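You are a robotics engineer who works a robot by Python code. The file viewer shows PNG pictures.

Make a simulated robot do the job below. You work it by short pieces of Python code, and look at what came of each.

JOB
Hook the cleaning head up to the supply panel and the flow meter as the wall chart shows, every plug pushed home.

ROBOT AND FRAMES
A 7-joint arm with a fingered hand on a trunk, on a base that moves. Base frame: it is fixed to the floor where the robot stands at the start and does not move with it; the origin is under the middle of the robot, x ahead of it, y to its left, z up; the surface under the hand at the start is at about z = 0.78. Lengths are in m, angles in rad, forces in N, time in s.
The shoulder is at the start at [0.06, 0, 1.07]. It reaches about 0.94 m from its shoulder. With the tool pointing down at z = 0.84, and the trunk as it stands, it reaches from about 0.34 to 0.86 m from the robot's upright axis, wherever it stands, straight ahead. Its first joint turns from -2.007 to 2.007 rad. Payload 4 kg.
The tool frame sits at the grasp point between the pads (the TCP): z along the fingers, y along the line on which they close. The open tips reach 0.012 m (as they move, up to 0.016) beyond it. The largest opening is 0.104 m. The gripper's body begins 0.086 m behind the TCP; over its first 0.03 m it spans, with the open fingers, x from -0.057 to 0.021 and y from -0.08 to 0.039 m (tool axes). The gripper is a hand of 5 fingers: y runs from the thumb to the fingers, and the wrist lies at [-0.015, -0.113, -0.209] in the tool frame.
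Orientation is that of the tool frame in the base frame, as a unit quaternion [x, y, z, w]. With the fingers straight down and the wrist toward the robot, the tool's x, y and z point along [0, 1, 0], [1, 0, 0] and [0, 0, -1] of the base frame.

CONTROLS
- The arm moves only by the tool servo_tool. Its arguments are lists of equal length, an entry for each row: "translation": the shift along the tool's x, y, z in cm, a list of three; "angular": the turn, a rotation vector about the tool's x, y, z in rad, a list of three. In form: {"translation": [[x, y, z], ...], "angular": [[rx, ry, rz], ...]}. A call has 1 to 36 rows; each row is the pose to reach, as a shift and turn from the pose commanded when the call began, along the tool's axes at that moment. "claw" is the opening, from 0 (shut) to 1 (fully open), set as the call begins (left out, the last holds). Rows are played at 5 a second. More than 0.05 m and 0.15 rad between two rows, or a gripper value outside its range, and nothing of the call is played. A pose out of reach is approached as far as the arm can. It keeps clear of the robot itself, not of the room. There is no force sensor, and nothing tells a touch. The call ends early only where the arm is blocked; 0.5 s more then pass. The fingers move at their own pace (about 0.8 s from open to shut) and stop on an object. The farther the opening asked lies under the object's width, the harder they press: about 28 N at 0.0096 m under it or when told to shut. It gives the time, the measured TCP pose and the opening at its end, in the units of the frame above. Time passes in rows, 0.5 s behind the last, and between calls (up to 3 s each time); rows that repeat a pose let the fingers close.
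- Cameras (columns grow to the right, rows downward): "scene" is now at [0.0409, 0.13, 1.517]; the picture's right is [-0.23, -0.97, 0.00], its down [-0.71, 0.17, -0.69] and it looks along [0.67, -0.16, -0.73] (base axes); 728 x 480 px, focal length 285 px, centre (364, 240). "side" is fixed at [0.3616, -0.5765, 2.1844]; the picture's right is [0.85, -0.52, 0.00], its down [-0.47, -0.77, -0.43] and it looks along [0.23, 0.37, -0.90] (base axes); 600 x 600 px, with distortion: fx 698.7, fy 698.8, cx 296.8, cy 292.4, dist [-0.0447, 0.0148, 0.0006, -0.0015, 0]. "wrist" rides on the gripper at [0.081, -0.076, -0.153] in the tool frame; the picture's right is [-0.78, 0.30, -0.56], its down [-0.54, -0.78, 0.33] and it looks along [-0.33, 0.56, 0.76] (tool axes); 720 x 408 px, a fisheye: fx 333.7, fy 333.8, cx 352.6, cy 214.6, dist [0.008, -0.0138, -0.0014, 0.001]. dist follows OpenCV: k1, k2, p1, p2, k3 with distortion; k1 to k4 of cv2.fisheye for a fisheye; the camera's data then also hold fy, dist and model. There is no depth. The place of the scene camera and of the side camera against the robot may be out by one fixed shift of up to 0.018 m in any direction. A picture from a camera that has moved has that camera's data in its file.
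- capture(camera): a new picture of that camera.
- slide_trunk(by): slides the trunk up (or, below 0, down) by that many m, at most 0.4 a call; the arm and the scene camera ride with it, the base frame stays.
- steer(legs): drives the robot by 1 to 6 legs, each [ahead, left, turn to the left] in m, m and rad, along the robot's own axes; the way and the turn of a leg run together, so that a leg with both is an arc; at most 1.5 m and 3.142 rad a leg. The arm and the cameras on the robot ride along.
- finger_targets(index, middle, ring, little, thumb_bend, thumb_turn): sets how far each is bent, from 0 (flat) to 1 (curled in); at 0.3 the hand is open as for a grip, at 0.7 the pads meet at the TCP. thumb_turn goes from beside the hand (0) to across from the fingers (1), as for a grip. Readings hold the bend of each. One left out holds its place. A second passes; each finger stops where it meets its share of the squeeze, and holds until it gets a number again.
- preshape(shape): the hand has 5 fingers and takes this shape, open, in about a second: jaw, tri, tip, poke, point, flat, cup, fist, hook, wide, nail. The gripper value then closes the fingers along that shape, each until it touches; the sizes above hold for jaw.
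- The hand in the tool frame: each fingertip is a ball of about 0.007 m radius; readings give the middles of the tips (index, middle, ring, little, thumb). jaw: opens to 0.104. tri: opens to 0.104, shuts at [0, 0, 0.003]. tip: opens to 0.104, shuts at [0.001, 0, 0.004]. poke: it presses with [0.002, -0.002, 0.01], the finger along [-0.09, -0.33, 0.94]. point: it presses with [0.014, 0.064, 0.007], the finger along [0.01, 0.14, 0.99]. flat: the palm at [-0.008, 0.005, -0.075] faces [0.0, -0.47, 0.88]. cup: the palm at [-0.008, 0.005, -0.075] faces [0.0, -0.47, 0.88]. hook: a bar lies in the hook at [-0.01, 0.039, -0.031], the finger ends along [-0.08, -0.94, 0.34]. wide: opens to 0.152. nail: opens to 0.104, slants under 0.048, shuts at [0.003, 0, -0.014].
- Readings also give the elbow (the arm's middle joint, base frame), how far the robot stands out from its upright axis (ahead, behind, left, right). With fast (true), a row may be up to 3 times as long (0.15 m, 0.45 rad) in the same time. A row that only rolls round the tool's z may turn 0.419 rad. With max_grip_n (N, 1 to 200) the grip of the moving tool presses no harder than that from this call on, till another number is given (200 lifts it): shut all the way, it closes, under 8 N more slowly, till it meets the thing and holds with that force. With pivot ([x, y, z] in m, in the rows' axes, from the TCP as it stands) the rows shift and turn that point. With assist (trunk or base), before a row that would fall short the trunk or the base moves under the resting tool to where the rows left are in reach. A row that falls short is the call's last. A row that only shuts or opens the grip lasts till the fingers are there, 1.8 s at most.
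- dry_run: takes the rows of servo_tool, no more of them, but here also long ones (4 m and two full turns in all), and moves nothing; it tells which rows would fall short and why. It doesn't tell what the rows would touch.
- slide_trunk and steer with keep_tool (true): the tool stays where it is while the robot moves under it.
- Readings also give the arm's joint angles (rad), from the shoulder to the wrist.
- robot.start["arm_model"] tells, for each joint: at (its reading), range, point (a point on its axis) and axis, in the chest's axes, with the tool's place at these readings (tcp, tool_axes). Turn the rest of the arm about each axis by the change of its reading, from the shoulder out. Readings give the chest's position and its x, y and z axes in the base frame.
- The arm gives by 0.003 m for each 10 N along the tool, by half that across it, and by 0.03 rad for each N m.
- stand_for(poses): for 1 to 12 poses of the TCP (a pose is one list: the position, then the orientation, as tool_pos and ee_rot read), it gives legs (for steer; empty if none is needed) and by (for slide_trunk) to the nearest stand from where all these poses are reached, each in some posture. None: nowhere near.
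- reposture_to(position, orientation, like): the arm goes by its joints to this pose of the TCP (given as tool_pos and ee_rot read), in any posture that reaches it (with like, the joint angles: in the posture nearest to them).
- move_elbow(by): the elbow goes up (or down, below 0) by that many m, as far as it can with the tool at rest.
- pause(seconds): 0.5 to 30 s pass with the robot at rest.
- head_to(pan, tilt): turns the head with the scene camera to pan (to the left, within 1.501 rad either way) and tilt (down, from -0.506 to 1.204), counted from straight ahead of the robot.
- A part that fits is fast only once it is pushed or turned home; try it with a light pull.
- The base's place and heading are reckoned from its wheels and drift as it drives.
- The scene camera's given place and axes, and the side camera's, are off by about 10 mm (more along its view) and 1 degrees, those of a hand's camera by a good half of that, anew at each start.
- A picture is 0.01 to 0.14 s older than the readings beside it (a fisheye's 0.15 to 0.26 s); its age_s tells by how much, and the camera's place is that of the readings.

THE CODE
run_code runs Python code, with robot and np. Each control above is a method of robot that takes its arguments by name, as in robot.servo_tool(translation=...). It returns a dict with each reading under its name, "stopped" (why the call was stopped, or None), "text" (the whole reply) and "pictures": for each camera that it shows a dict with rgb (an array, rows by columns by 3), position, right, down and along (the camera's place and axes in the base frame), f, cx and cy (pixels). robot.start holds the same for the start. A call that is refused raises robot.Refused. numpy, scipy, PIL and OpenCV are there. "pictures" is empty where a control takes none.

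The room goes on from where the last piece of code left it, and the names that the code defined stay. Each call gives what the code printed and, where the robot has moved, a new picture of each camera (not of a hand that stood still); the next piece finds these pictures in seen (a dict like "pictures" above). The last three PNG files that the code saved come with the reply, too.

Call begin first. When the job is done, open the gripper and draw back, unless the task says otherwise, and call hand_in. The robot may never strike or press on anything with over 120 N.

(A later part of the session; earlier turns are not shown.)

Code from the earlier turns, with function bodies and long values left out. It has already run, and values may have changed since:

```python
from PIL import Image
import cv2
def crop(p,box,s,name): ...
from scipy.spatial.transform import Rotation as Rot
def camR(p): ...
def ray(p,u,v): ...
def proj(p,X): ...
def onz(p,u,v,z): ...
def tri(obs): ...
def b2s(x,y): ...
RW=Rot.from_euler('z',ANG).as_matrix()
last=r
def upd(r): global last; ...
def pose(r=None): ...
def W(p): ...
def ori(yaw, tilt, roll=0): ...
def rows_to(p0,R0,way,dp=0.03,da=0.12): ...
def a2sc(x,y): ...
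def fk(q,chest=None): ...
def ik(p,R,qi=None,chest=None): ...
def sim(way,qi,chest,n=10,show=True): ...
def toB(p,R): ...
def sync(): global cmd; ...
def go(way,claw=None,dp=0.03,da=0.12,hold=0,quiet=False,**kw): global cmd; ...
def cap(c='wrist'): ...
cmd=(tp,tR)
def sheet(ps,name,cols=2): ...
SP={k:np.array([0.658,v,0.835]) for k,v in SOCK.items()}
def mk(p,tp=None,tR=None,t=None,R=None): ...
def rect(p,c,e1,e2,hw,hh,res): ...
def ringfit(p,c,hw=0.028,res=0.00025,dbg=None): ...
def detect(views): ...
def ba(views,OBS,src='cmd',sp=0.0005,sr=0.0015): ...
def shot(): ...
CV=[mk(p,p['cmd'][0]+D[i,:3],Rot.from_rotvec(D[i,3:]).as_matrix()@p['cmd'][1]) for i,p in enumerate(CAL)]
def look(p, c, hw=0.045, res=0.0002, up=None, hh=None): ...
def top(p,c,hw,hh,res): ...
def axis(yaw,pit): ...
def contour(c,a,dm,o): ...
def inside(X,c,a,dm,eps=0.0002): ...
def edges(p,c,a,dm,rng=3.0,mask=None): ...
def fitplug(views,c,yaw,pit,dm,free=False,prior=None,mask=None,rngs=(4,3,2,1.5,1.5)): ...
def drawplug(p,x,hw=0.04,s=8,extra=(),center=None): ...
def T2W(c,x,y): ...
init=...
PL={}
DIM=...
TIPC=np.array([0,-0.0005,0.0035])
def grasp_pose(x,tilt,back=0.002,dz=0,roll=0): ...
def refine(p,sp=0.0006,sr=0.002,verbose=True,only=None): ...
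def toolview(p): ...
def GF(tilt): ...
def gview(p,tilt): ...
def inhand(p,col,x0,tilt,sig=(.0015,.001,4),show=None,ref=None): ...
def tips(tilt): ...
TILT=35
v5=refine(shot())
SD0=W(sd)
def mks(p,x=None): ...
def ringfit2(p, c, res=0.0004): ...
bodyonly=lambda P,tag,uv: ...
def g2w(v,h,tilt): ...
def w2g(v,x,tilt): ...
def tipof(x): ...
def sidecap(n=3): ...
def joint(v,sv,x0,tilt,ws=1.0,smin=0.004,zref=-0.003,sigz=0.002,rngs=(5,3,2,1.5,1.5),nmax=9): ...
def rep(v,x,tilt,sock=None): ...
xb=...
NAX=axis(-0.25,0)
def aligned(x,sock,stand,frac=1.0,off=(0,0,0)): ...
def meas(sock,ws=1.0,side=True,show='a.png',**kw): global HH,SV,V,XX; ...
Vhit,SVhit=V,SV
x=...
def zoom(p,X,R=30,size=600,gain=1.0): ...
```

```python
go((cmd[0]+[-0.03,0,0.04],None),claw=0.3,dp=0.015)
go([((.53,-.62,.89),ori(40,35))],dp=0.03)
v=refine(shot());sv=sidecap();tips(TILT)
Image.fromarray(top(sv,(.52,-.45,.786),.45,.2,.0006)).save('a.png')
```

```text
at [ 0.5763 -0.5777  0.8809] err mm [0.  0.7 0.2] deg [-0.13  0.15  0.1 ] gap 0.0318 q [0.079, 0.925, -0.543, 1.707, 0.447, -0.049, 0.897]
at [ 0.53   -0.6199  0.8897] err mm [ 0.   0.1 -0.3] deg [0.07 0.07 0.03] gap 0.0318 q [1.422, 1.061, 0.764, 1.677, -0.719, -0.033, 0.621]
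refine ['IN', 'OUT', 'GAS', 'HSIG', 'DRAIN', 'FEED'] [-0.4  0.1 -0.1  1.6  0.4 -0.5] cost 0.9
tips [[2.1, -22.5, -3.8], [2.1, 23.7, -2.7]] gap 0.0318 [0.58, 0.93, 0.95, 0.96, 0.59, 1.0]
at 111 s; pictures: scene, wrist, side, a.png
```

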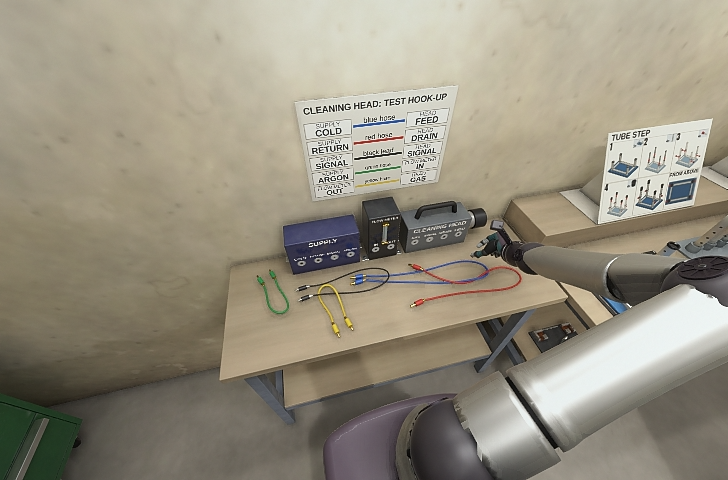

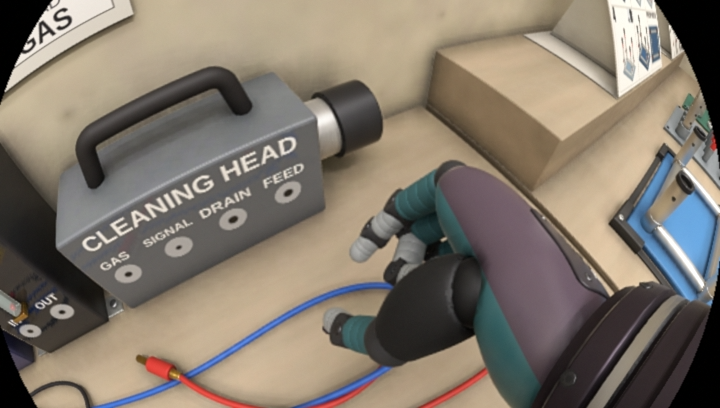

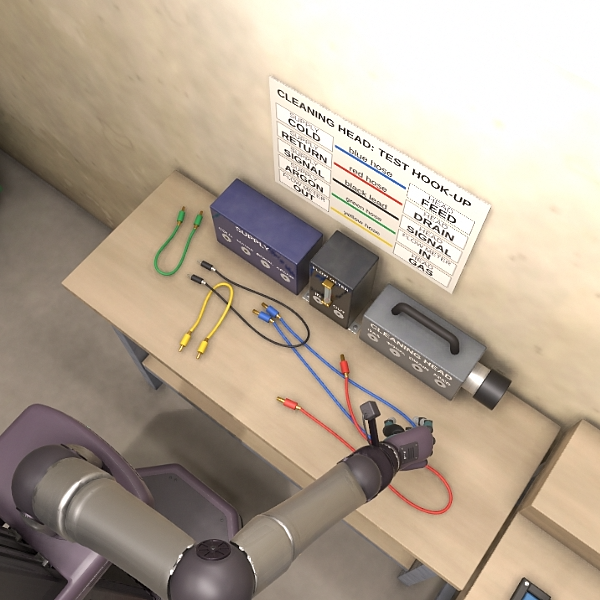

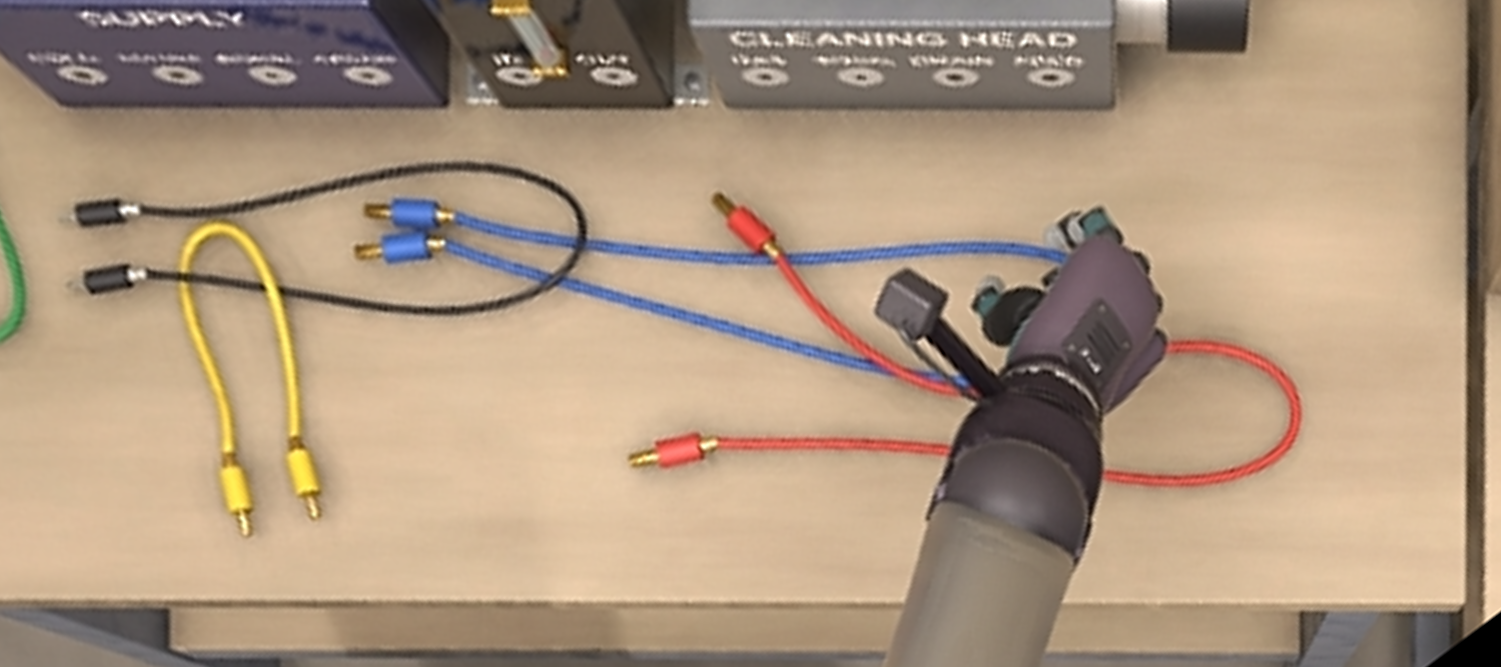

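```python
ch=RW.T@np.array(last['chest position']);print(ch,last['trunk travel left (down, up)'])
for dz in (0,0.1,0.17):
    print('dz',dz)
    for p,y,t,ro in [((.583,-.45,.79),38,40,0),((.62,-.577,.84),0,28,0),((.62,-.577,.84),0,28,-18),((.62,-.632,.84),0,28,-18),((.62,-.52,.84),0,28,-18),((.62,-.07,.84),0,28,-18),((.62,-.07,.84),0,28,0),((.45,-.41,.79),100,40,0),((.59,-.06,.79),97,40,0),((.43,-.14,.79),185,35,0)]:
        q,e=ik(np.array(p),ori(y,t,ro),[0.2,1.2,0,1.5,1.0 if y<20 else -1,-0.7,0.6],ch+[0,0,dz]);print(p,y,t,ro,q.round(2),round(e,3))
```

```text
[ 0.0007 -0.2614  1.1219] [-0.7, 0.29]
dz 0
(0.583, -0.45, 0.79) 38 40 0 [ 0.51  1.09  0.01  1.83 -0.37 -0.71  1.04] 0.0
(0.62, -0.577, 0.84) 0 28 0 [ 0.41  1.01 -0.01  1.54  1.34 -0.41 -0.14] 0.0
(0.62, -0.577, 0.84) 0 28 -18 [ 0.31  1.09 -0.03  1.57  1.12 -0.76  0.05] 0.0
(0.62, -0.632, 0.84) 0 28 -18 [ 0.41  1.12 -0.03  1.49  1.05 -0.69  0.02] 0.0
(0.62, -0.52, 0.84) 0 28 -18 [ 0.2   1.07 -0.01  1.62  1.21 -0.83  0.06] 0.0
(0.62, -0.07, 0.84) 0 28 -18 [-0.62  1.26  0.1   1.13  1.99 -1.39 -0.19] 0.0
(0.62, -0.07, 0.84) 0 28 0 [-0.53  1.1   0.12  1.32  2.07 -1.09 -0.11] 0.0
(0.45, -0.41, 0.79) 100 40 0 [ 0.73  1.13 -0.08  1.67 -1.85 -1.05  1.34] 0.0
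(0.59, -0.06, 0.79) 97 40 0 [-0.06  1.14  0.05  1.66 -1.   -0.65  1.28] 0.0
(0.43, -0.14, 0.79) 185 35 0 [-0.1   1.2  -0.09  1.38 -2.41 -1.31  1.26] 0.0
dz 0.1
(0.583, -0.45, 0.79) 38 40 0 [ 0.52  1.38  0.02  1.64 -0.34 -0.79  0.98] 0.0
(0.62, -0.577, 0.84) 0 28 0 [ 0.4   1.26 -0.03  1.41  1.1  -0.45  0.14] 0.0
(0.62, -0.577, 0.84) 0 28 -18 [ 0.3   1.35 -0.03  1.4   1.04 -0.81  0.17] 0.0
(0.62, -0.632, 0.84) 0 28 -18 [ 0.41  1.38 -0.04  1.32  0.97 -0.74  0.14] 0.0
(0.62, -0.52, 0.84) 0 28 -18 [ 0.19  1.34 -0.02  1.46  1.13 -0.87  0.19] 0.0
(0.62, -0.07, 0.84) 0 28 -18 [-0.62  1.51  0.1   0.94  1.96 -1.36 -0.14] 0.0
(0.62, -0.07, 0.84) 0 28 0 [-0.53  1.34  0.12  1.19  1.99 -1.04 -0.01] 0.0
(0.45, -0.41, 0.79) 100 40 0 [ 0.73  1.41 -0.09  1.48 -1.78 -1.03  1.24] 0.0
(0.59, -0.06, 0.79) 97 40 0 [-0.06  1.41  0.05  1.47 -0.93 -0.7   1.17] 0.0
(0.43, -0.14, 0.79) 185 35 0 [-0.11  1.46 -0.11  1.2  -2.36 -1.26  1.2 ] 0.0
dz 0.17
(0.583, -0.45, 0.79) 38 40 0 [ 0.53  1.58  0.02  1.46 -0.34 -0.81  0.96] 0.0
(0.62, -0.577, 0.84) 0 28 0 [ 0.4   1.44 -0.02  1.27  1.02 -0.47  0.22] 0.0
(0.62, -0.577, 0.84) 0 28 -18 [ 0.31  1.54 -0.03  1.24  1.02 -0.82  0.2 ] 0.0
(0.62, -0.632, 0.84) 0 28 -18 [ 0.41  1.57 -0.03  1.15  0.96 -0.75  0.17] 0.0
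(0.62, -0.52, 0.84) 0 28 -18 [ 0.2   1.53 -0.02  1.3   1.11 -0.89  0.22] 0.0
(0.62, -0.07, 0.84) 0 28 -18 [-0.63  1.72  0.1   0.73  1.96 -1.36 -0.15] 0.0
(0.62, -0.07, 0.84) 0 28 0 [-0.53  1.53  0.12  1.04  1.96 -1.02  0.02] 0.0
(0.45, -0.41, 0.79) 100 40 0 [ 0.73  1.61 -0.09  1.29 -1.76 -1.03  1.23] 0.0
(0.59, -0.06, 0.79) 97 40 0 [-0.06  1.61  0.05  1.28 -0.93 -0.71  1.16] 0.0
(0.43, -0.14, 0.79) 185 35 0 [-0.11  1.66 -0.12  1.   -2.34 -1.25  1.2 ] 0.0
at 111 s; pictures: none, as the robot has not moved
```

```python
def posture(p,R,like):
    global cmd
    p=np.array(p,float);q,e=ik(p,R,like);a,b=toB(p,R)
    r=upd(robot.reposture_to(position=a,orientation=b,like=q.tolist()));cmd=(p,R);print('posture',q.round(2),r['joint angles'],r['stopped'],pose()[0]-p)
r=upd(robot.slide_trunk(by=0.07));sync()
posture((.52,-.47,.93),ori(38,40),[0.5,1.2,0,1.7,-0.3,-0.8,1.0])
def locate(col,c,yaw,views,zs=0.0005,ps=1.5,show='a.png',rngs=(6,4,3,2,1.5,1.5),mask=None):
    z0=0.7802+DIM[col][1]
    x,e,n=fitplug(views,np.r_[c[0],c[1],z0],yaw,0,DIM[col],prior=lambda z:np.array([(z[2]-z0)/zs,z[4]/ps])*.4,rngs=rngs,mask=mask or (lambda P,t,uv:t!='fs'))
    print('plug',x[:5],'res',round(e,2),n)
    Image.fromarray(np.hstack([drawplug(v,x,hw=.05) for v in views])).save(show)
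    return x
go(((.56,-.47,.85),ori(38,40)))
v=refine(shot())
x=locate('red',(.583,-.45),38,[v],rngs=(8,6,4,3,2,1.5))
x=locate('red',x,x[3],[v,sv],zs=.002,ps=5,rngs=(2,1.5,1.5))
```

```text
posture [ 0.64  0.84 -0.    2.06 -0.55 -0.7   1.1 ] [0.672, 0.848, 0.028, 2.054, -0.55, -0.689, 1.084] None [ 0.0008  0.0003 -0.0005]
at [ 0.5593 -0.4687  0.8503] err mm [-0.7  1.3  0.3] deg [-0.03  0.03 -0.02] gap 0.0318 q [0.595, 1.108, 0.014, 1.848, -0.452, -0.737, 1.037]
refine ['SSIG', 'ARGON', 'IN', 'OUT', 'GAS', 'HSIG', 'DRAIN', 'FEED'] [ 0.1  0.4 -0.9  0.8  1.  -0.4] cost 2.0
plug [ 0.5814 -0.4511  0.7879 46.9694 -3.0022] res 0.12 65
plug [ 0.5812 -0.451   0.7885 46.6565 -3.6406] res 0.13 129
at 116 s; pictures: scene, wrist, side, a.png
```

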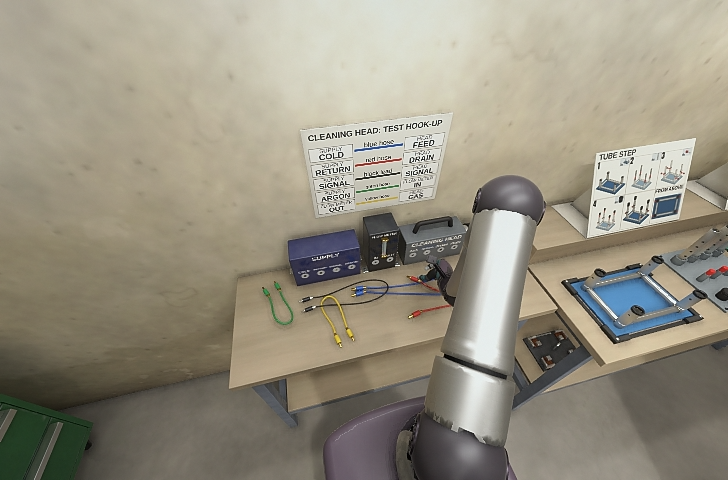

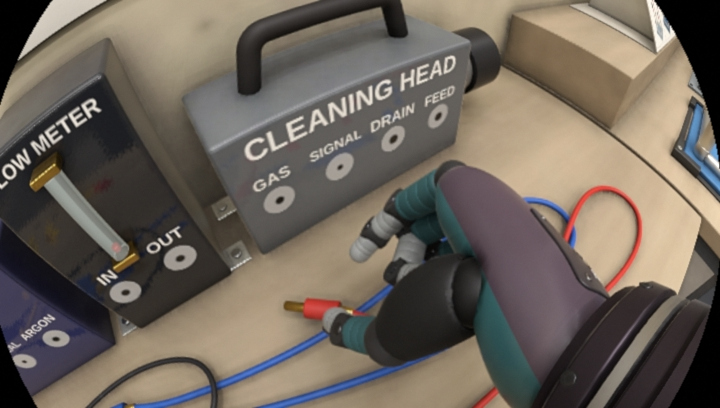

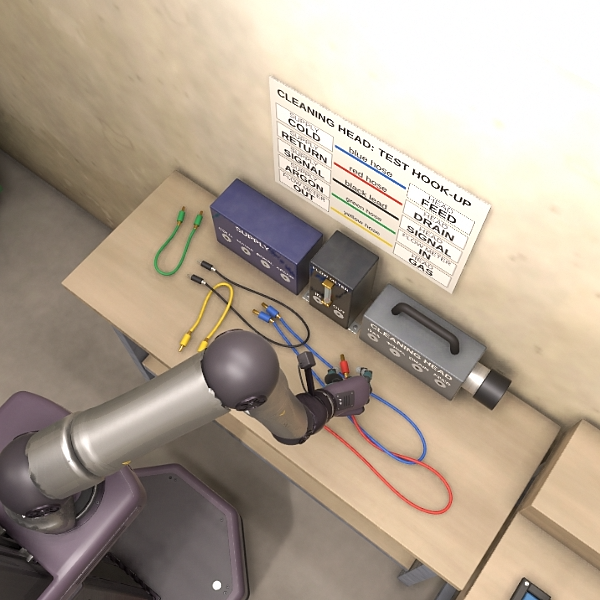

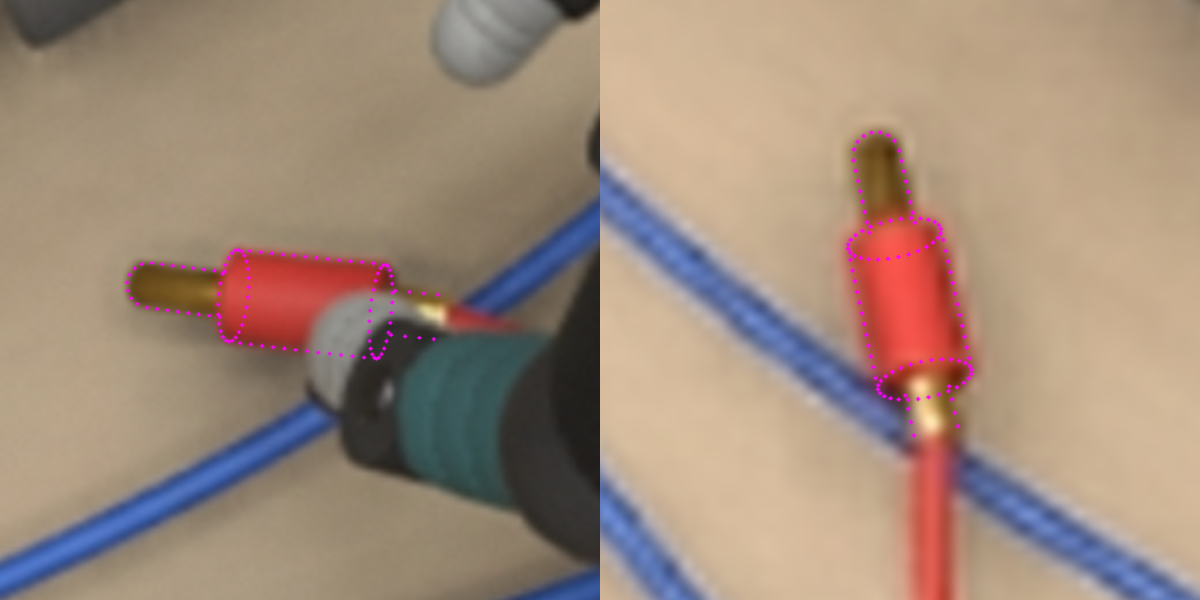

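```python
TILT=38
def gp(x,tilt,fwd=0.0,zt=0.7865):
    R=ori(x[3],tilt);c=np.array(x[:3])+axis(x[3],0)*fwd;c[2]=zt
    return c-R@TIPC,R
p,R=gp(x,TILT,0.0);a=axis(x[3],0)
go([(p+a*.012+[0,0,.03],R),(p+a*.012+[0,0,.012],R)],claw=0.23,dp=0.015)
va=refine(shot());tips(TILT)
go([(p+a*.012+[0,0,.002],R),(p+[0,0,.002],R),(p,R)],dp=0.004)
v0=refine(shot());tips(TILT)
x0=locate('red',x,x[3],[va,v0],zs=.002,ps=5,rngs=(3,2,1.5,1.5))
HH=w2g(v0,x0,TILT);print(HH[:5],v0['ep'])
```

```text
at [ 0.5879 -0.4445  0.8001] err mm [-0.4 -0.3 -1.2] deg [ 0.1   0.17 -0.06] gap 0.0217 q [0.564, 1.251, 0.037, 1.681, -0.562, -0.688, 1.021]
refine ['ARGON', 'IN', 'OUT', 'GAS', 'HSIG', 'DRAIN', 'FEED'] [-0.   0.7 -0.9  2.2  0.6 -0.8] cost 3.0
tips [[2.5, -20.0, -3.5], [1.5, 20.1, -2.6]] gap 0.0217 [0.59, 0.93, 0.95, 0.96, 0.61, 1.0]
at [ 0.5794 -0.4531  0.7898] err mm [-0.6 -0.2  0.5] deg [ 0.1   0.17 -0.06] gap 0.0232 q [0.588, 1.281, 0.031, 1.665, -0.59, -0.705, 1.025]
refine ['ARGON', 'IN', 'OUT', 'GAS', 'HSIG', 'DRAIN', 'FEED'] [ 0.6  0.1  1.4  2.3 -0.9 -0.8] cost 4.9
tips [[2.7, -13.7, -1.2], [2.0, 15.4, -0.8]] gap 0.0207 [0.65, 0.95, 0.97, 0.98, 0.62, 1.0]
plug [ 0.5795 -0.4509  0.7913 44.9072 -4.8921] res 0.24 116
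[ 0.0006  0.0022  0.0006 -1.7054 -5.0191] [ 0.5807 -0.4528  0.7907]
at 121 s; pictures: scene, wrist, side, a.png
```

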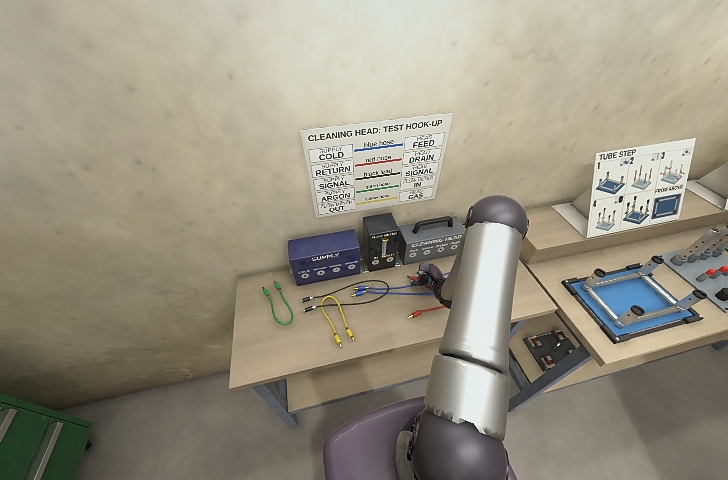

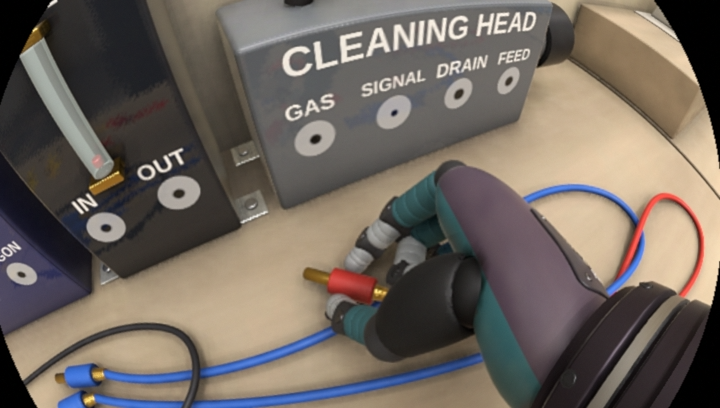

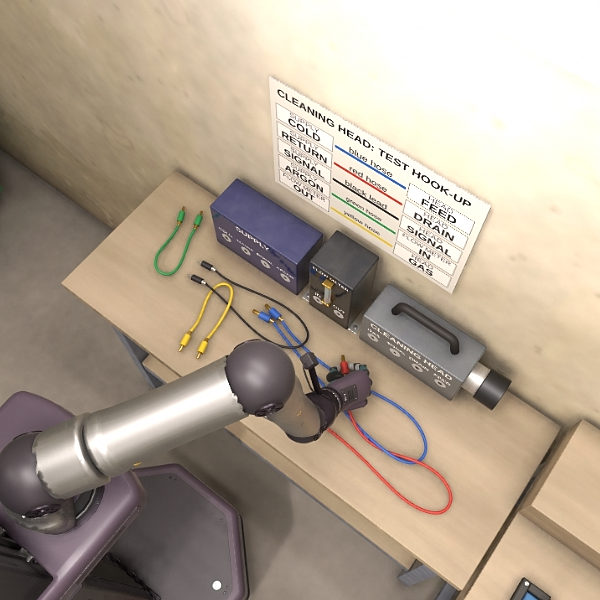

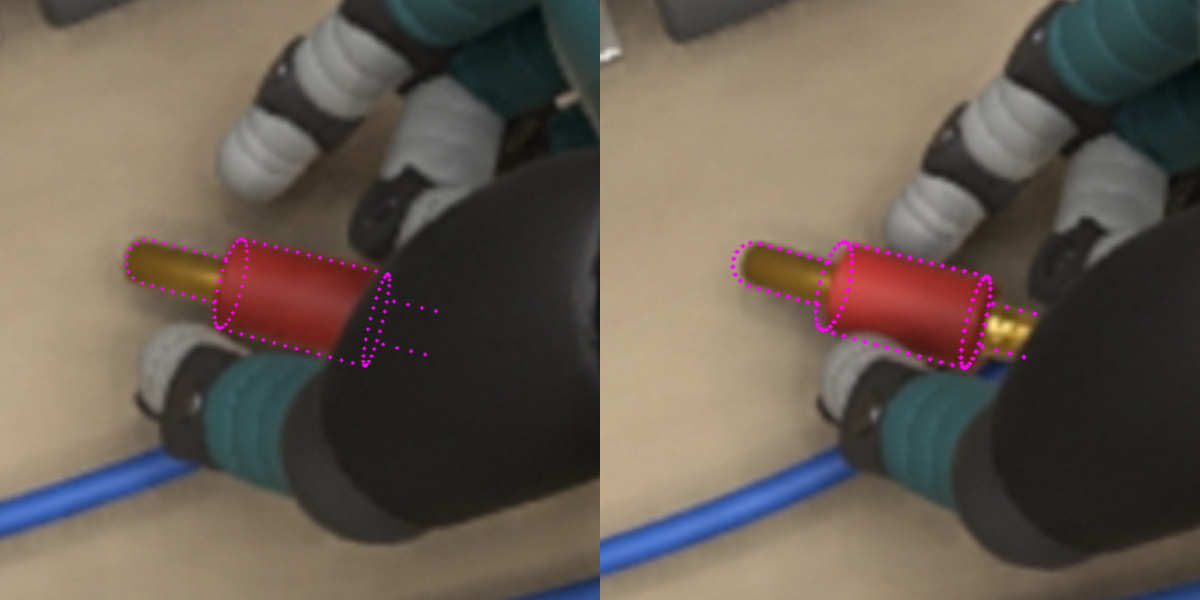

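```python
def hand(show=None,**kw):
    global HH,V
    V=refine(shot(),verbose=False);x=joint(V,None,g2w(V,HH,TILT),TILT,**kw);rep(V,x,TILT);HH=w2g(V,x,TILT);tips(TILT)
    im=drawplug(V,x,hw=.04,center=V['ep'])
    return im
HH[2]=-0.002
ims=[hand()]
go((cmd[0],None),claw=0.0,max_grip_n=5,hold=4);ims.append(hand())
go((cmd[0],None),claw=0.0,max_grip_n=10,hold=3);ims.append(hand())
go((cmd[0]+[0,0,.015],None),dp=0.004);ims.append(hand())
go((cmd[0]+[0,0,.035],None),dp=0.008);ims.append(hand())
robot.pause(seconds=10);ims.append(hand())
def grid(ims,name,cols=3):
    ims=list(ims)
    while len(ims)%cols: ims.append(ims[0]*0)
    Image.fromarray(np.vstack([np.hstack(ims[i:i+cols]) for i in range(0,len(ims),cols)])).save(name)
grid(ims,'a.png')
```

```text
c(grip) [ 0.4 -0.1 -4.4] yaw,pit(grip) [-1.6 -1.6] | W yaw,pit [45.  -1.5]
tips [[2.8, -14.9, -1.6], [4.1, 16.1, -0.6]] gap 0.0183 [0.64, 0.94, 0.96, 0.97, 0.63, 1.0]
at [ 0.5806 -0.4538  0.7912] err mm [ 0.5 -0.8  1.9] deg [-0.06 -0.13 -0.1 ] gap 0.0153 q [0.59, 1.279, 0.031, 1.665, -0.59, -0.707, 1.023]
c(grip) [ 0.6 -1.3 -5.5] yaw,pit(grip) [-0.6 -2. ] | W yaw,pit [46.  -1.9]
tips [[3.0, -13.1, -2.6], [3.7, 13.5, -0.9]] gap 0.0153 [0.65, 0.99, 1.0, 1.0, 0.64, 1.0]
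at [ 0.5805 -0.454   0.7903] err mm [ 0.5 -1.   1. ] deg [-0.03 -0.09 -0.25] gap 0.0141 q [0.59, 1.279, 0.031, 1.665, -0.588, -0.707, 1.023]
c(grip) [ 0.6 -1.2 -5.2] yaw,pit(grip) [ 0.1 -1.1] | W yaw,pit [46.6 -1. ]
tips [[3.0, -13.1, -2.6], [2.9, 13.4, -0.9]] gap 0.0141 [0.66, 1.0, 1.0, 1.0, 0.65, 1.0]
at [ 0.5788 -0.4536  0.8037] err mm [-1.2 -0.7 -0.6] deg [ 0.1   0.17 -0.06] gap 0.012 q [0.593, 1.239, 0.035, 1.695, -0.595, -0.695, 1.03]
c(grip) [ 0.5 -1.1 -5.2] yaw,pit(grip) [ 1.5 -0.6] | W yaw,pit [48.1 -0.6]
tips [[3.0, -13.1, -2.6], [2.8, 13.4, -1.2]] gap 0.012 [0.64, 1.0, 1.0, 1.0, 0.65, 1.0]
at [ 0.58   -0.4549  0.8389] err mm [-0.  -2.  -0.4] deg [ 0.1   0.17 -0.06] gap 0.0156 q [0.602, 1.143, 0.047, 1.754, -0.614, -0.658, 1.049]
c(grip) [-1.   0.8 -1.2] yaw,pit(grip) [-0.9  4.3] | W yaw,pit [45.7  4.4]
tips [[3.0, -13.1, -2.6], [1.9, 14.3, -0.9]] gap 0.0156 [0.65, 0.99, 1.0, 1.0, 0.64, 1.0]
c(grip) [-0.6  0.3 -2.7] yaw,pit(grip) [-0.4 10.8] | W yaw,pit [46.1 10.9]
tips [[3.0, -13.1, -2.6], [1.9, 14.3, -0.9]] gap 0.0156 [0.65, 0.99, 1.0, 1.0, 0.64, 1.0]
at 141 s; pictures: scene, wrist, side, a.png
```

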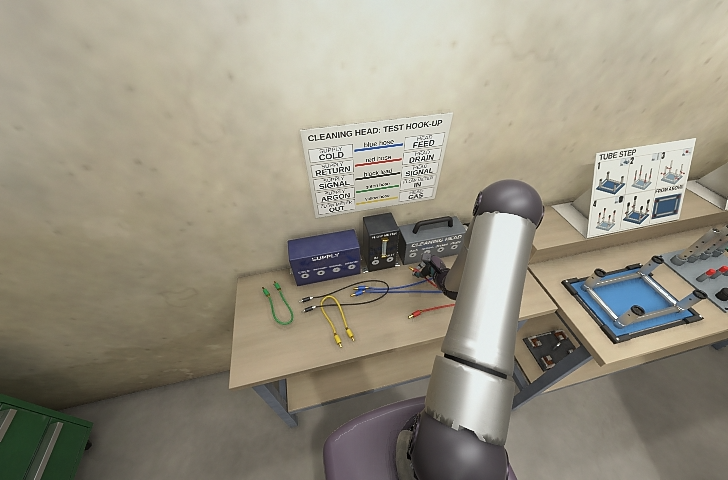

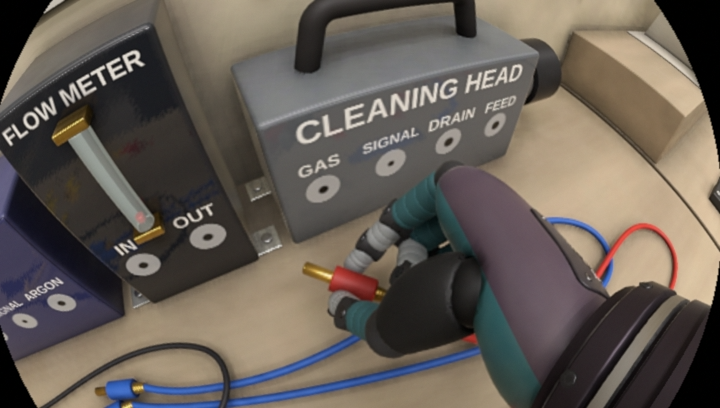

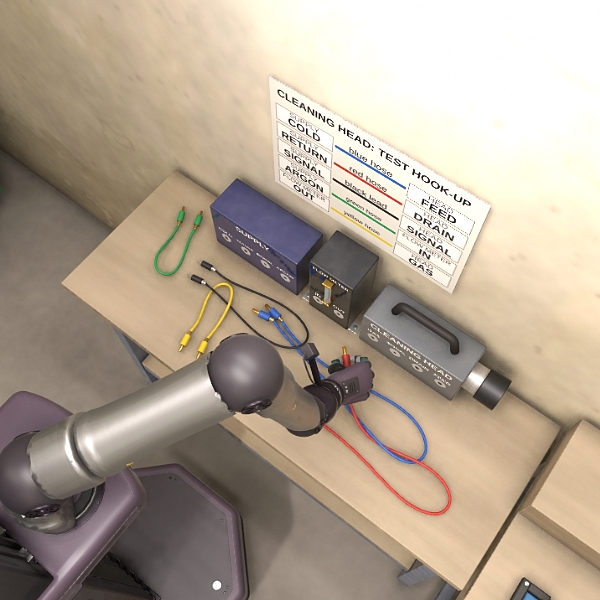

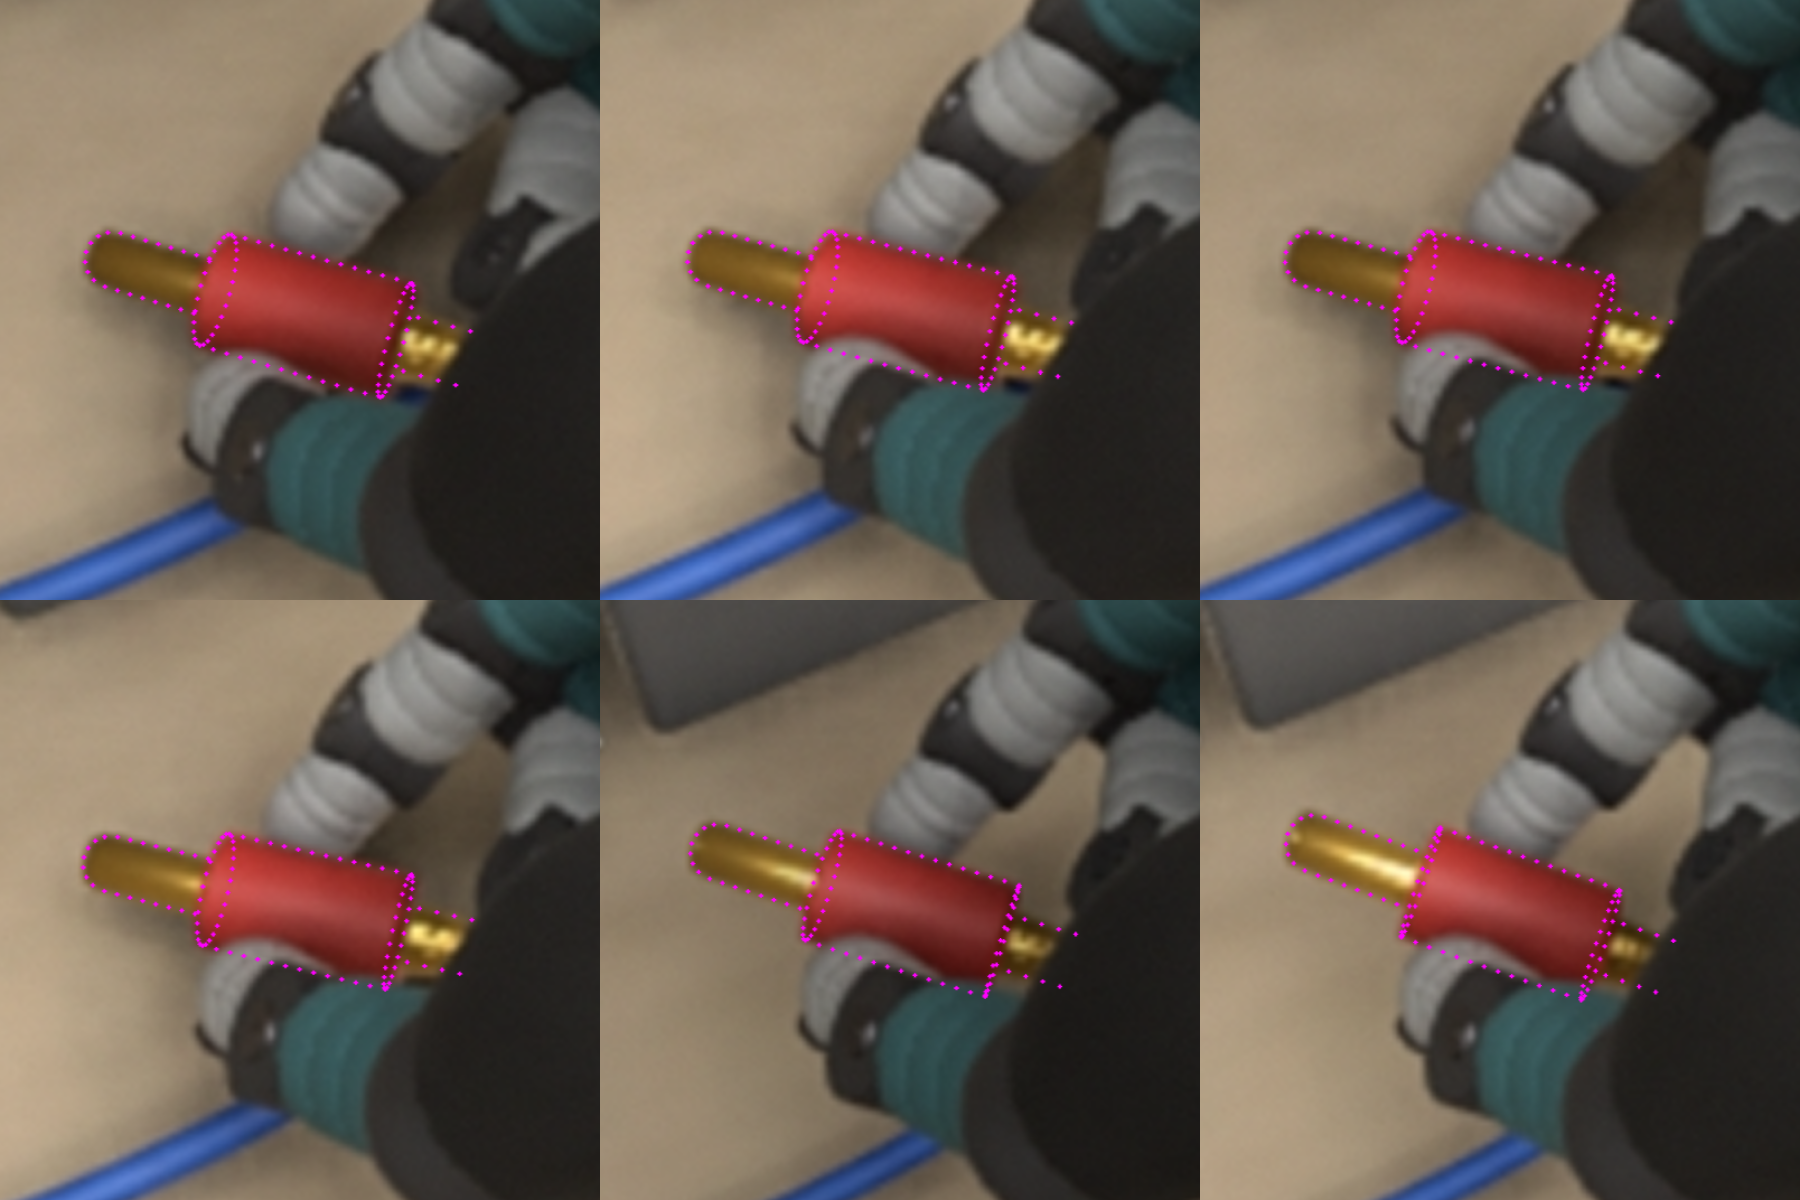

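```python
import time
PH=np.linspace(0,2*np.pi,28,endpoint=False);CH=0.002
def contour(c,a,dm,o):
    Lb,rb,Lp,rp,Lf,rf=dm
    v=o-c;va=v@a;vp=v-va*a;dist=np.sqrt(vp@vp);u=vp/dist;w=np.array([a[1]*u[2]-a[2]*u[1],a[2]*u[0]-a[0]*u[2],a[0]*u[1]-a[1]*u[0]])
    def side(s0,s1,r,n):
        al=np.arccos(min(1,r/dist));s=np.linspace(s0,s1,n);return np.r_[s,s],np.full(2*n,r),np.r_[np.full(n,al),np.full(n,-al)],np.zeros(2*n)
    parts=[side(-Lb/2+.002,Lb/2-.002,rb,12),side(Lb/2+.002,Lb/2+Lp-CH-.001,rp,10),side(-Lb/2-Lf+.001,-Lb/2-.002,rf,4),
           (np.full(28,Lb/2),np.full(28,rb),PH,np.ones(28)),(np.full(28,-Lb/2),np.full(28,rb),PH,-np.ones(28)),(np.full(14,Lb/2+Lp),np.full(14,rp*0.68),PH[::2],np.ones(14))]
    s,r,ph,ax=[np.concatenate(k) for k in zip(*parts)]
    nn=np.outer(np.cos(ph),u)+np.outer(np.sin(ph),w)
    return c+np.outer(s,a)+nn*r[:,None],nn*0.5+np.outer(ax,a),TAG
TAG=np.array(['bs']*24+['ps']*20+['fs']*8+['bf']*28+['br']*28+['pt']*14)
def inside(X,c,a,dm,eps=0.0002):
    Lb,rb,Lp,rp,Lf,rf=dm;s=(X-c)@a;r=np.linalg.norm(X-c-s[...,None]*a,axis=-1)
    rr=np.minimum(rp,rp*0.68+(Lb/2+Lp-s)/CH*rp*.32)
    return ((np.abs(s)<Lb/2-eps/4)&(r<rb-eps/4))|((s>0)&(s<Lb/2+Lp-eps/4)&(r<rr-eps))|((s<0)&(s>-Lb/2-Lf)&(r<rf-eps))
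def prep(p):
    if 'spl' not in p:
        lab=cv2.cvtColor(p['rgb'].astype(np.float32)/255,cv2.COLOR_RGB2LAB);p['spl']=lab
    return p['spl']
def samp(p,xy):
    return cv2.remap(prep(p),xy[...,0].astype(np.float32),xy[...,1].astype(np.float32),cv2.INTER_CUBIC,borderMode=cv2.BORDER_REPLICATE)
def peak(g,s2,rng):
    j=(g*np.exp(-0.5*(s2/(rng*1.2))**2)).argmax(1);k=np.arange(len(j))
    for it in range(6):
        jl=np.clip(j-1,0,len(s2)-1);jr=np.clip(j+1,0,len(s2)-1);j=np.where(g[k,jr]>g[k,j],jr,np.where(g[k,jl]>g[k,j],jl,j))
    return j,g[k,j],(j>0)&(j<len(s2)-1)
def edges(p,c,a,dm,rng=3.0,mask=None):
    o=p['position'];P,N,tag=contour(c,a,dm,o)
    d=o-P;d/=np.linalg.norm(d,axis=1)[:,None];ts=np.arange(0.0004,0.035,0.0006)
    vis=~inside(P[:,None]+d[:,None]*ts[None,:,None],c,a,dm).any(1)
    beh=inside(P[:,None]-d[:,None]*ts[None,:,None],c,a,dm).any(1)
    uv=proj(p,P);n=np.zeros_like(uv)
    for t in ('bf','br','pt'):
        i=np.where(tag==t)[0];tg=np.roll(uv[i],-1,0)-np.roll(uv[i],1,0);n[i]=np.stack([tg[:,1],-tg[:,0]],1)
        vis[i]&=~beh[i]
        out=proj(p,P[i]+a*(1e-4 if t!='br' else -1e-4))-uv[i]
        vis[i]&=np.abs((n[i]*out).sum(1))>0.75*np.linalg.norm(n[i],axis=1)*np.linalg.norm(out,axis=1)
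    i=np.where(np.isin(tag,('bs','ps','fs')))[0];tg=proj(p,P[i]+a*1e-4)-uv[i];n[i]=np.stack([tg[:,1],-tg[:,0]],1)
    n/=np.linalg.norm(n,axis=1)[:,None]
    s=np.arange(-rng-.75,rng+.76,0.125);xy=uv[:,None]+n[:,None]*s[None,:,None];pr=samp(p,xy)
    df=pr[:,8:]-pr[:,:-8];s2=s[4:-4];g=np.linalg.norm(df,axis=-1)
    if dm[3]>0.0024:   # brass pin: weigh colour, not the gleam
        i=np.isin(tag,('ps','pt','fs'));g[i]=np.linalg.norm(df[i]*[.55,1,1.3],axis=-1)
    j,gm,ok=peak(g,s2,rng)
    ok&=vis&(gm>3.5)&(uv[:,0]>2)&(uv[:,0]<p['rgb'].shape[1]-3)&(uv[:,1]>2)&(uv[:,1]<p['rgb'].shape[0]-3)
    if mask is not None: ok&=mask(P,tag,uv)
    return np.where(ok)[0],(uv+n*s2[j][:,None])[ok],n[ok]
HM=np.zeros((408,720),np.uint8)
cv2.fillPoly(HM,[np.array([(335,255),(360,215),(395,180),(450,150),(520,180),(720,280),(720,408),(500,408),(380,375),(315,335),(318,295)])],1)
OFF=np.zeros(6);DONE=set()
def refine(p,sp=0.0008,sr=0.002,verbose=True,x0=None,rngs=(3.5,2,1.5),plug=None):
    x=(OFF if x0 is None else x0).copy();xp=OFF.copy();prep(p)
    def g(x): return mk(p,p['cmd'][0]+x[:3],Rot.from_rotvec(x[3:]).as_matrix()@p['cmd'][1])
    th=np.linspace(0,2*np.pi,40,endpoint=False);ring=np.stack([0*th,np.cos(th),np.sin(th)],1)
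    for rg in rngs:
        q=g(x);PP=[];TT=[];NN=[];used=[]
        for k,c in SP.items():
            d=c-q['position'];L=np.linalg.norm(d)
            if L>0.45 or d[0]/L<0.07: continue
            P=c+ring*0.01315;uv=proj(q,P);tg=np.roll(uv,-1,0)-np.roll(uv,1,0);n=np.stack([tg[:,1],-tg[:,0]],1);n/=np.linalg.norm(n,axis=1)[:,None]
            n*=np.sign((n*(uv-proj(q,c))).sum(1))[:,None]
            s=np.arange(-rg-.75,rg+.76,0.125);pr=samp(p,uv[:,None]+n[:,None]*s[None,:,None])[...,0]
            gr=pr[:,:-8]-pr[:,8:];s2=s[4:-4];j,gm,ok=peak(gr,s2,rg)
            ui=np.clip(uv.round().astype(int),0,[719,407])
            ok&=(gm>2)&(HM[ui[:,1],ui[:,0]]==0)&(uv[:,0]>8)&(uv[:,0]<712)&(uv[:,1]>4)&(uv[:,1]<403)&(np.hypot(uv[:,0]-353,uv[:,1]-214)<355)
            dd=q['position']-P;dd/=np.linalg.norm(dd,axis=1)[:,None];S_=P[:,None]+dd[:,None]*np.arange(0,.12,.002)[None,:,None]
            for kk in DONE: ok&=~inside(S_,SP[kk]-NAX*.0125,NAX,[.027,.009,.0,.001,.02,.005]).any(1)
            if plug is not None: ok&=~inside(S_,plug[:3],axis(plug[3],plug[4]),plug[5:]+[.002,.001,.001,.0015,0,0]).any(1)
            if ok.sum()>=14: PP.append(P[ok]);TT.append((uv+n*s2[j][:,None])[ok]);NN.append(n[ok]);used.append(k)
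        if not PP: med=0;break
        PP,TT,NN=map(np.concatenate,(PP,TT,NN))
        def f(x): return ((proj(g(x),PP)-TT)*NN).sum(1)
        sg=np.r_[[sp]*3,[sr]*3]
        for it in range(4):
            e=f(x);J=np.stack([(f(x+np.eye(6)[i]*1e-5)-e)/1e-5 for i in range(6)],1);w=1/(1+(e/0.4)**2)/0.6**2
            x=x-np.linalg.solve(J.T@(J*w[:,None])+np.diag(1/sg**2),J.T@(w*e)+(x-xp)/sg**2)
        med=np.median(np.abs(e))
    qq=g(x);qq['ep']=p['cmd'][0]+x[:3];qq['eR']=Rot.from_rotvec(x[3:]).as_matrix()@p['cmd'][1];qq['off']=x
    if verbose: print('refine',used,(x*1000).round(1),'med',round(med,2))
    return qq
def joint(v,sv,x0,tilt,ws=1.0,smin=0.004,zref=-0.003,sigz=0.002,rngs=(6,4,2.5,1.5,1.5),nmax=9):
    x=x0.copy();dx=np.r_[[1e-5]*3,.01,.01];M=(v['eR']@GF(tilt).T).T
    for rg in rngs:
        a=axis(x[3],x[4]);c=x[:3].copy()
        def mw(P,t,uv):
            return (t!='fs')&(P[:,0]<nmax)&~((t=='bs')&(((P-c)@M.T)[:,1]>0)&((P-c)@a<0.0105))
        E=[(v,1.0,edges(v,c,a,x[5:],rg,mw))]
        if sv is not None: E.append((sv,ws,edges(sv,c,a,x[5:],max(1,rg/3),lambda P,t,uv:((P-c)@a>smin)&(P[:,0]<nmax))))
        def f(y):
            aa=axis(y[3],y[4]);e=[w*((proj(p,contour(y[:3],aa,x[5:],p['position'])[0][i])-t)*n).sum(1) for p,w,(i,t,n) in E]
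            e.append([.4*((M@(y[:3]-v['ep']))[2]-zref)/sigz,.4*np.degrees(np.arcsin((M@aa)[2]))/25]);return np.concatenate(e)
        for it in range(5):
            y=x[:5];e=f(y);J=np.stack([(f(y+np.eye(5)[i]*dx[i])-e)/dx[i] for i in range(5)],1);w=1/(1+(e/max(0.35,rg/5))**2);w[-2:]=1
            x[:5]=y-np.linalg.solve(J.T@(J*w[:,None])+np.diag(1e-3/np.r_[[.001]*3,2,2]**2),J.T@(w*e))
    return x
for k in ('b1','b2'):
    x,e,n=fitplug([CV[i] for i in init[k][3]],PL[k][:3],PL[k][3],0,DIM['blue'],free=True,rngs=(2,1.5,1.5));print(k,x[:5],(x[5:]*1000).round(2),round(e,2),n)
for k in ('g1','g2','k1','k2'):
    x,e,n=fitplug([CV[i] for i in init[k][3]],PL[k][:3],PL[k][3],0,DIM[init[k][0]],free=True,rngs=(2,1.5,1.5));print(k,x[:5],(x[5:]*1000).round(2),round(e,2),n)
t0=time.time();vv=refine(v5);print(time.time()-t0);xx=joint(vv,None,xb,35);print(time.time()-t0);rep(vv,xx,35,'DRAIN')
vh=refine(Vhit,rngs=(6,4,2,1.5),sp=0.003);xh=joint(vh,None,g2w(vh,np.r_[.0025,0,-.005,3,7,DIM['red']],35),35);rep(vh,xh,35,'DRAIN')
xh=joint(vh,SVhit,xh,35,smin=0.014,rngs=(2,1.5,1.5),nmax=SP['DRAIN'][0]-.002);rep(vh,xh,35,'DRAIN')
th=np.linspace(0,2*np.pi,24,endpoint=False);RING=np.stack([0*th,np.cos(th),np.sin(th)],1)
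ex=[(SP['DRAIN']+RING*0.013,(0,255,0)),(SP['DRAIN']-np.outer(np.arange(0,0.03,0.004),NAX),(0,255,255))]
Image.fromarray(np.hstack([drawplug(vh,xh,extra=ex,center=tipof(xh),hw=.03),drawplug(SVhit,xh,extra=ex,center=tipof(xh),hw=.03)])).save('a.png')
```

```text
b1 [ 0.5909 -0.25    0.7884 87.2058  0.6914] [25.14  7.75 17.7   3.54 10.    3.78] 0.13 276
b2 [ 0.551  -0.2478  0.7877 87.3284  0.8174] [25.    7.81 17.78  3.56 10.    3.68] 0.11 217
g1 [ 0.6698  0.0324  0.7881 22.3558 -2.0145] [25.6   6.66 14.96  2.67 10.    3.72] 0.16 275
g2 [ 0.6537  0.0717  0.7882 26.4347  1.9073] [25.46  6.65 14.96  2.72 10.01  3.68] 0.22 226
k1 [ 0.5923 -0.0613  0.7865 98.0823  1.6464] [25.69  6.77 12.38  1.01 10.    3.28] 0.15 290
k2 [ 0.5527 -0.0664  0.7866 99.0645 -1.0769] [25.56  6.8  14.28  1.03  9.98  3.19] 0.13 151
refine ['HSIG', 'DRAIN', 'FEED'] [ 0.1  0.4 -0.7  1.4  0.6 -1.1] med 0.13
0.02851247787475586
0.07151031494140625
c(grip) [ 4.   0.8 -4.4] yaw,pit(grip) [-7.9  3.4] | W yaw,pit [-8.   3.3] tip-sock [-29.1  -3.2  -0.2]
refine ['HSIG', 'DRAIN', 'FEED'] [-2.  -0.4  0.5  0.4  0.5 -1.2] med 0.22
c(grip) [ 2.2 -0.3 -6. ] yaw,pit(grip) [0.7 1.9] | W yaw,pit [ 5.4 -7.8] tip-sock [ 0.2  0.5 -5.2]
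c(grip) [ 1.9  0.5 -4.2] yaw,pit(grip) [0.9 2.6] | W yaw,pit [ 5.6 -7.1] tip-sock [ 0.1  1.5 -2.9]
at 141 s; pictures: a.png
```

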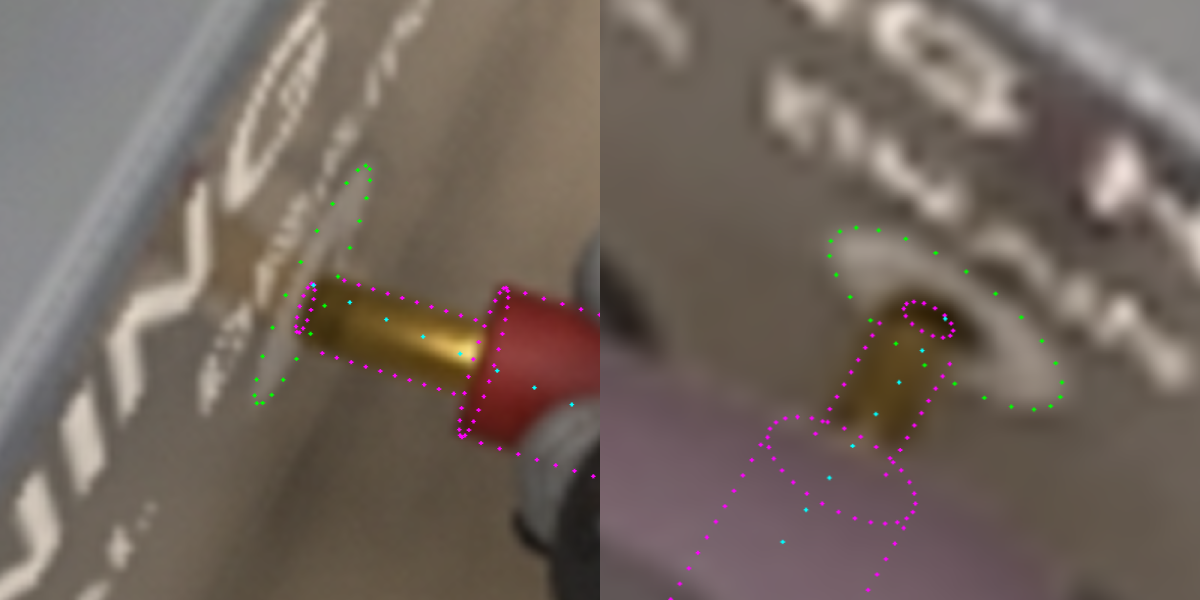

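```python
DIM={'blue':[.025,.0078,.0178,.0036,.01,.0037],'red':[.025,.0078,.0178,.0036,.01,.0037],'black':[.0255,.0067,.0138,.002,.01,.0035],'green':[.0255,.0067,.015,.0027,.01,.0037],'yellow':[.0255,.0067,.015,.0027,.01,.0037]}
ims=[]
q=mks(SD0)
for k in ('COLD','ARGON','GAS','HSIG','DRAIN','FEED'):
    im=zoom(q,SP[k],10,400);c=proj(q,SP[k])[0]
    for u in proj(q,np.vstack([SP[k]+RING*.013,SP[k]])):
        w=(u-c+10)*20;cv2.circle(im,(int(w[0]*16),int(w[1]*16)),24,(0,255,0),-1,cv2.LINE_AA,4)
    ims.append(im)
grid(ims,'a.png')
```

```text
at 141 s; pictures: a.png
```

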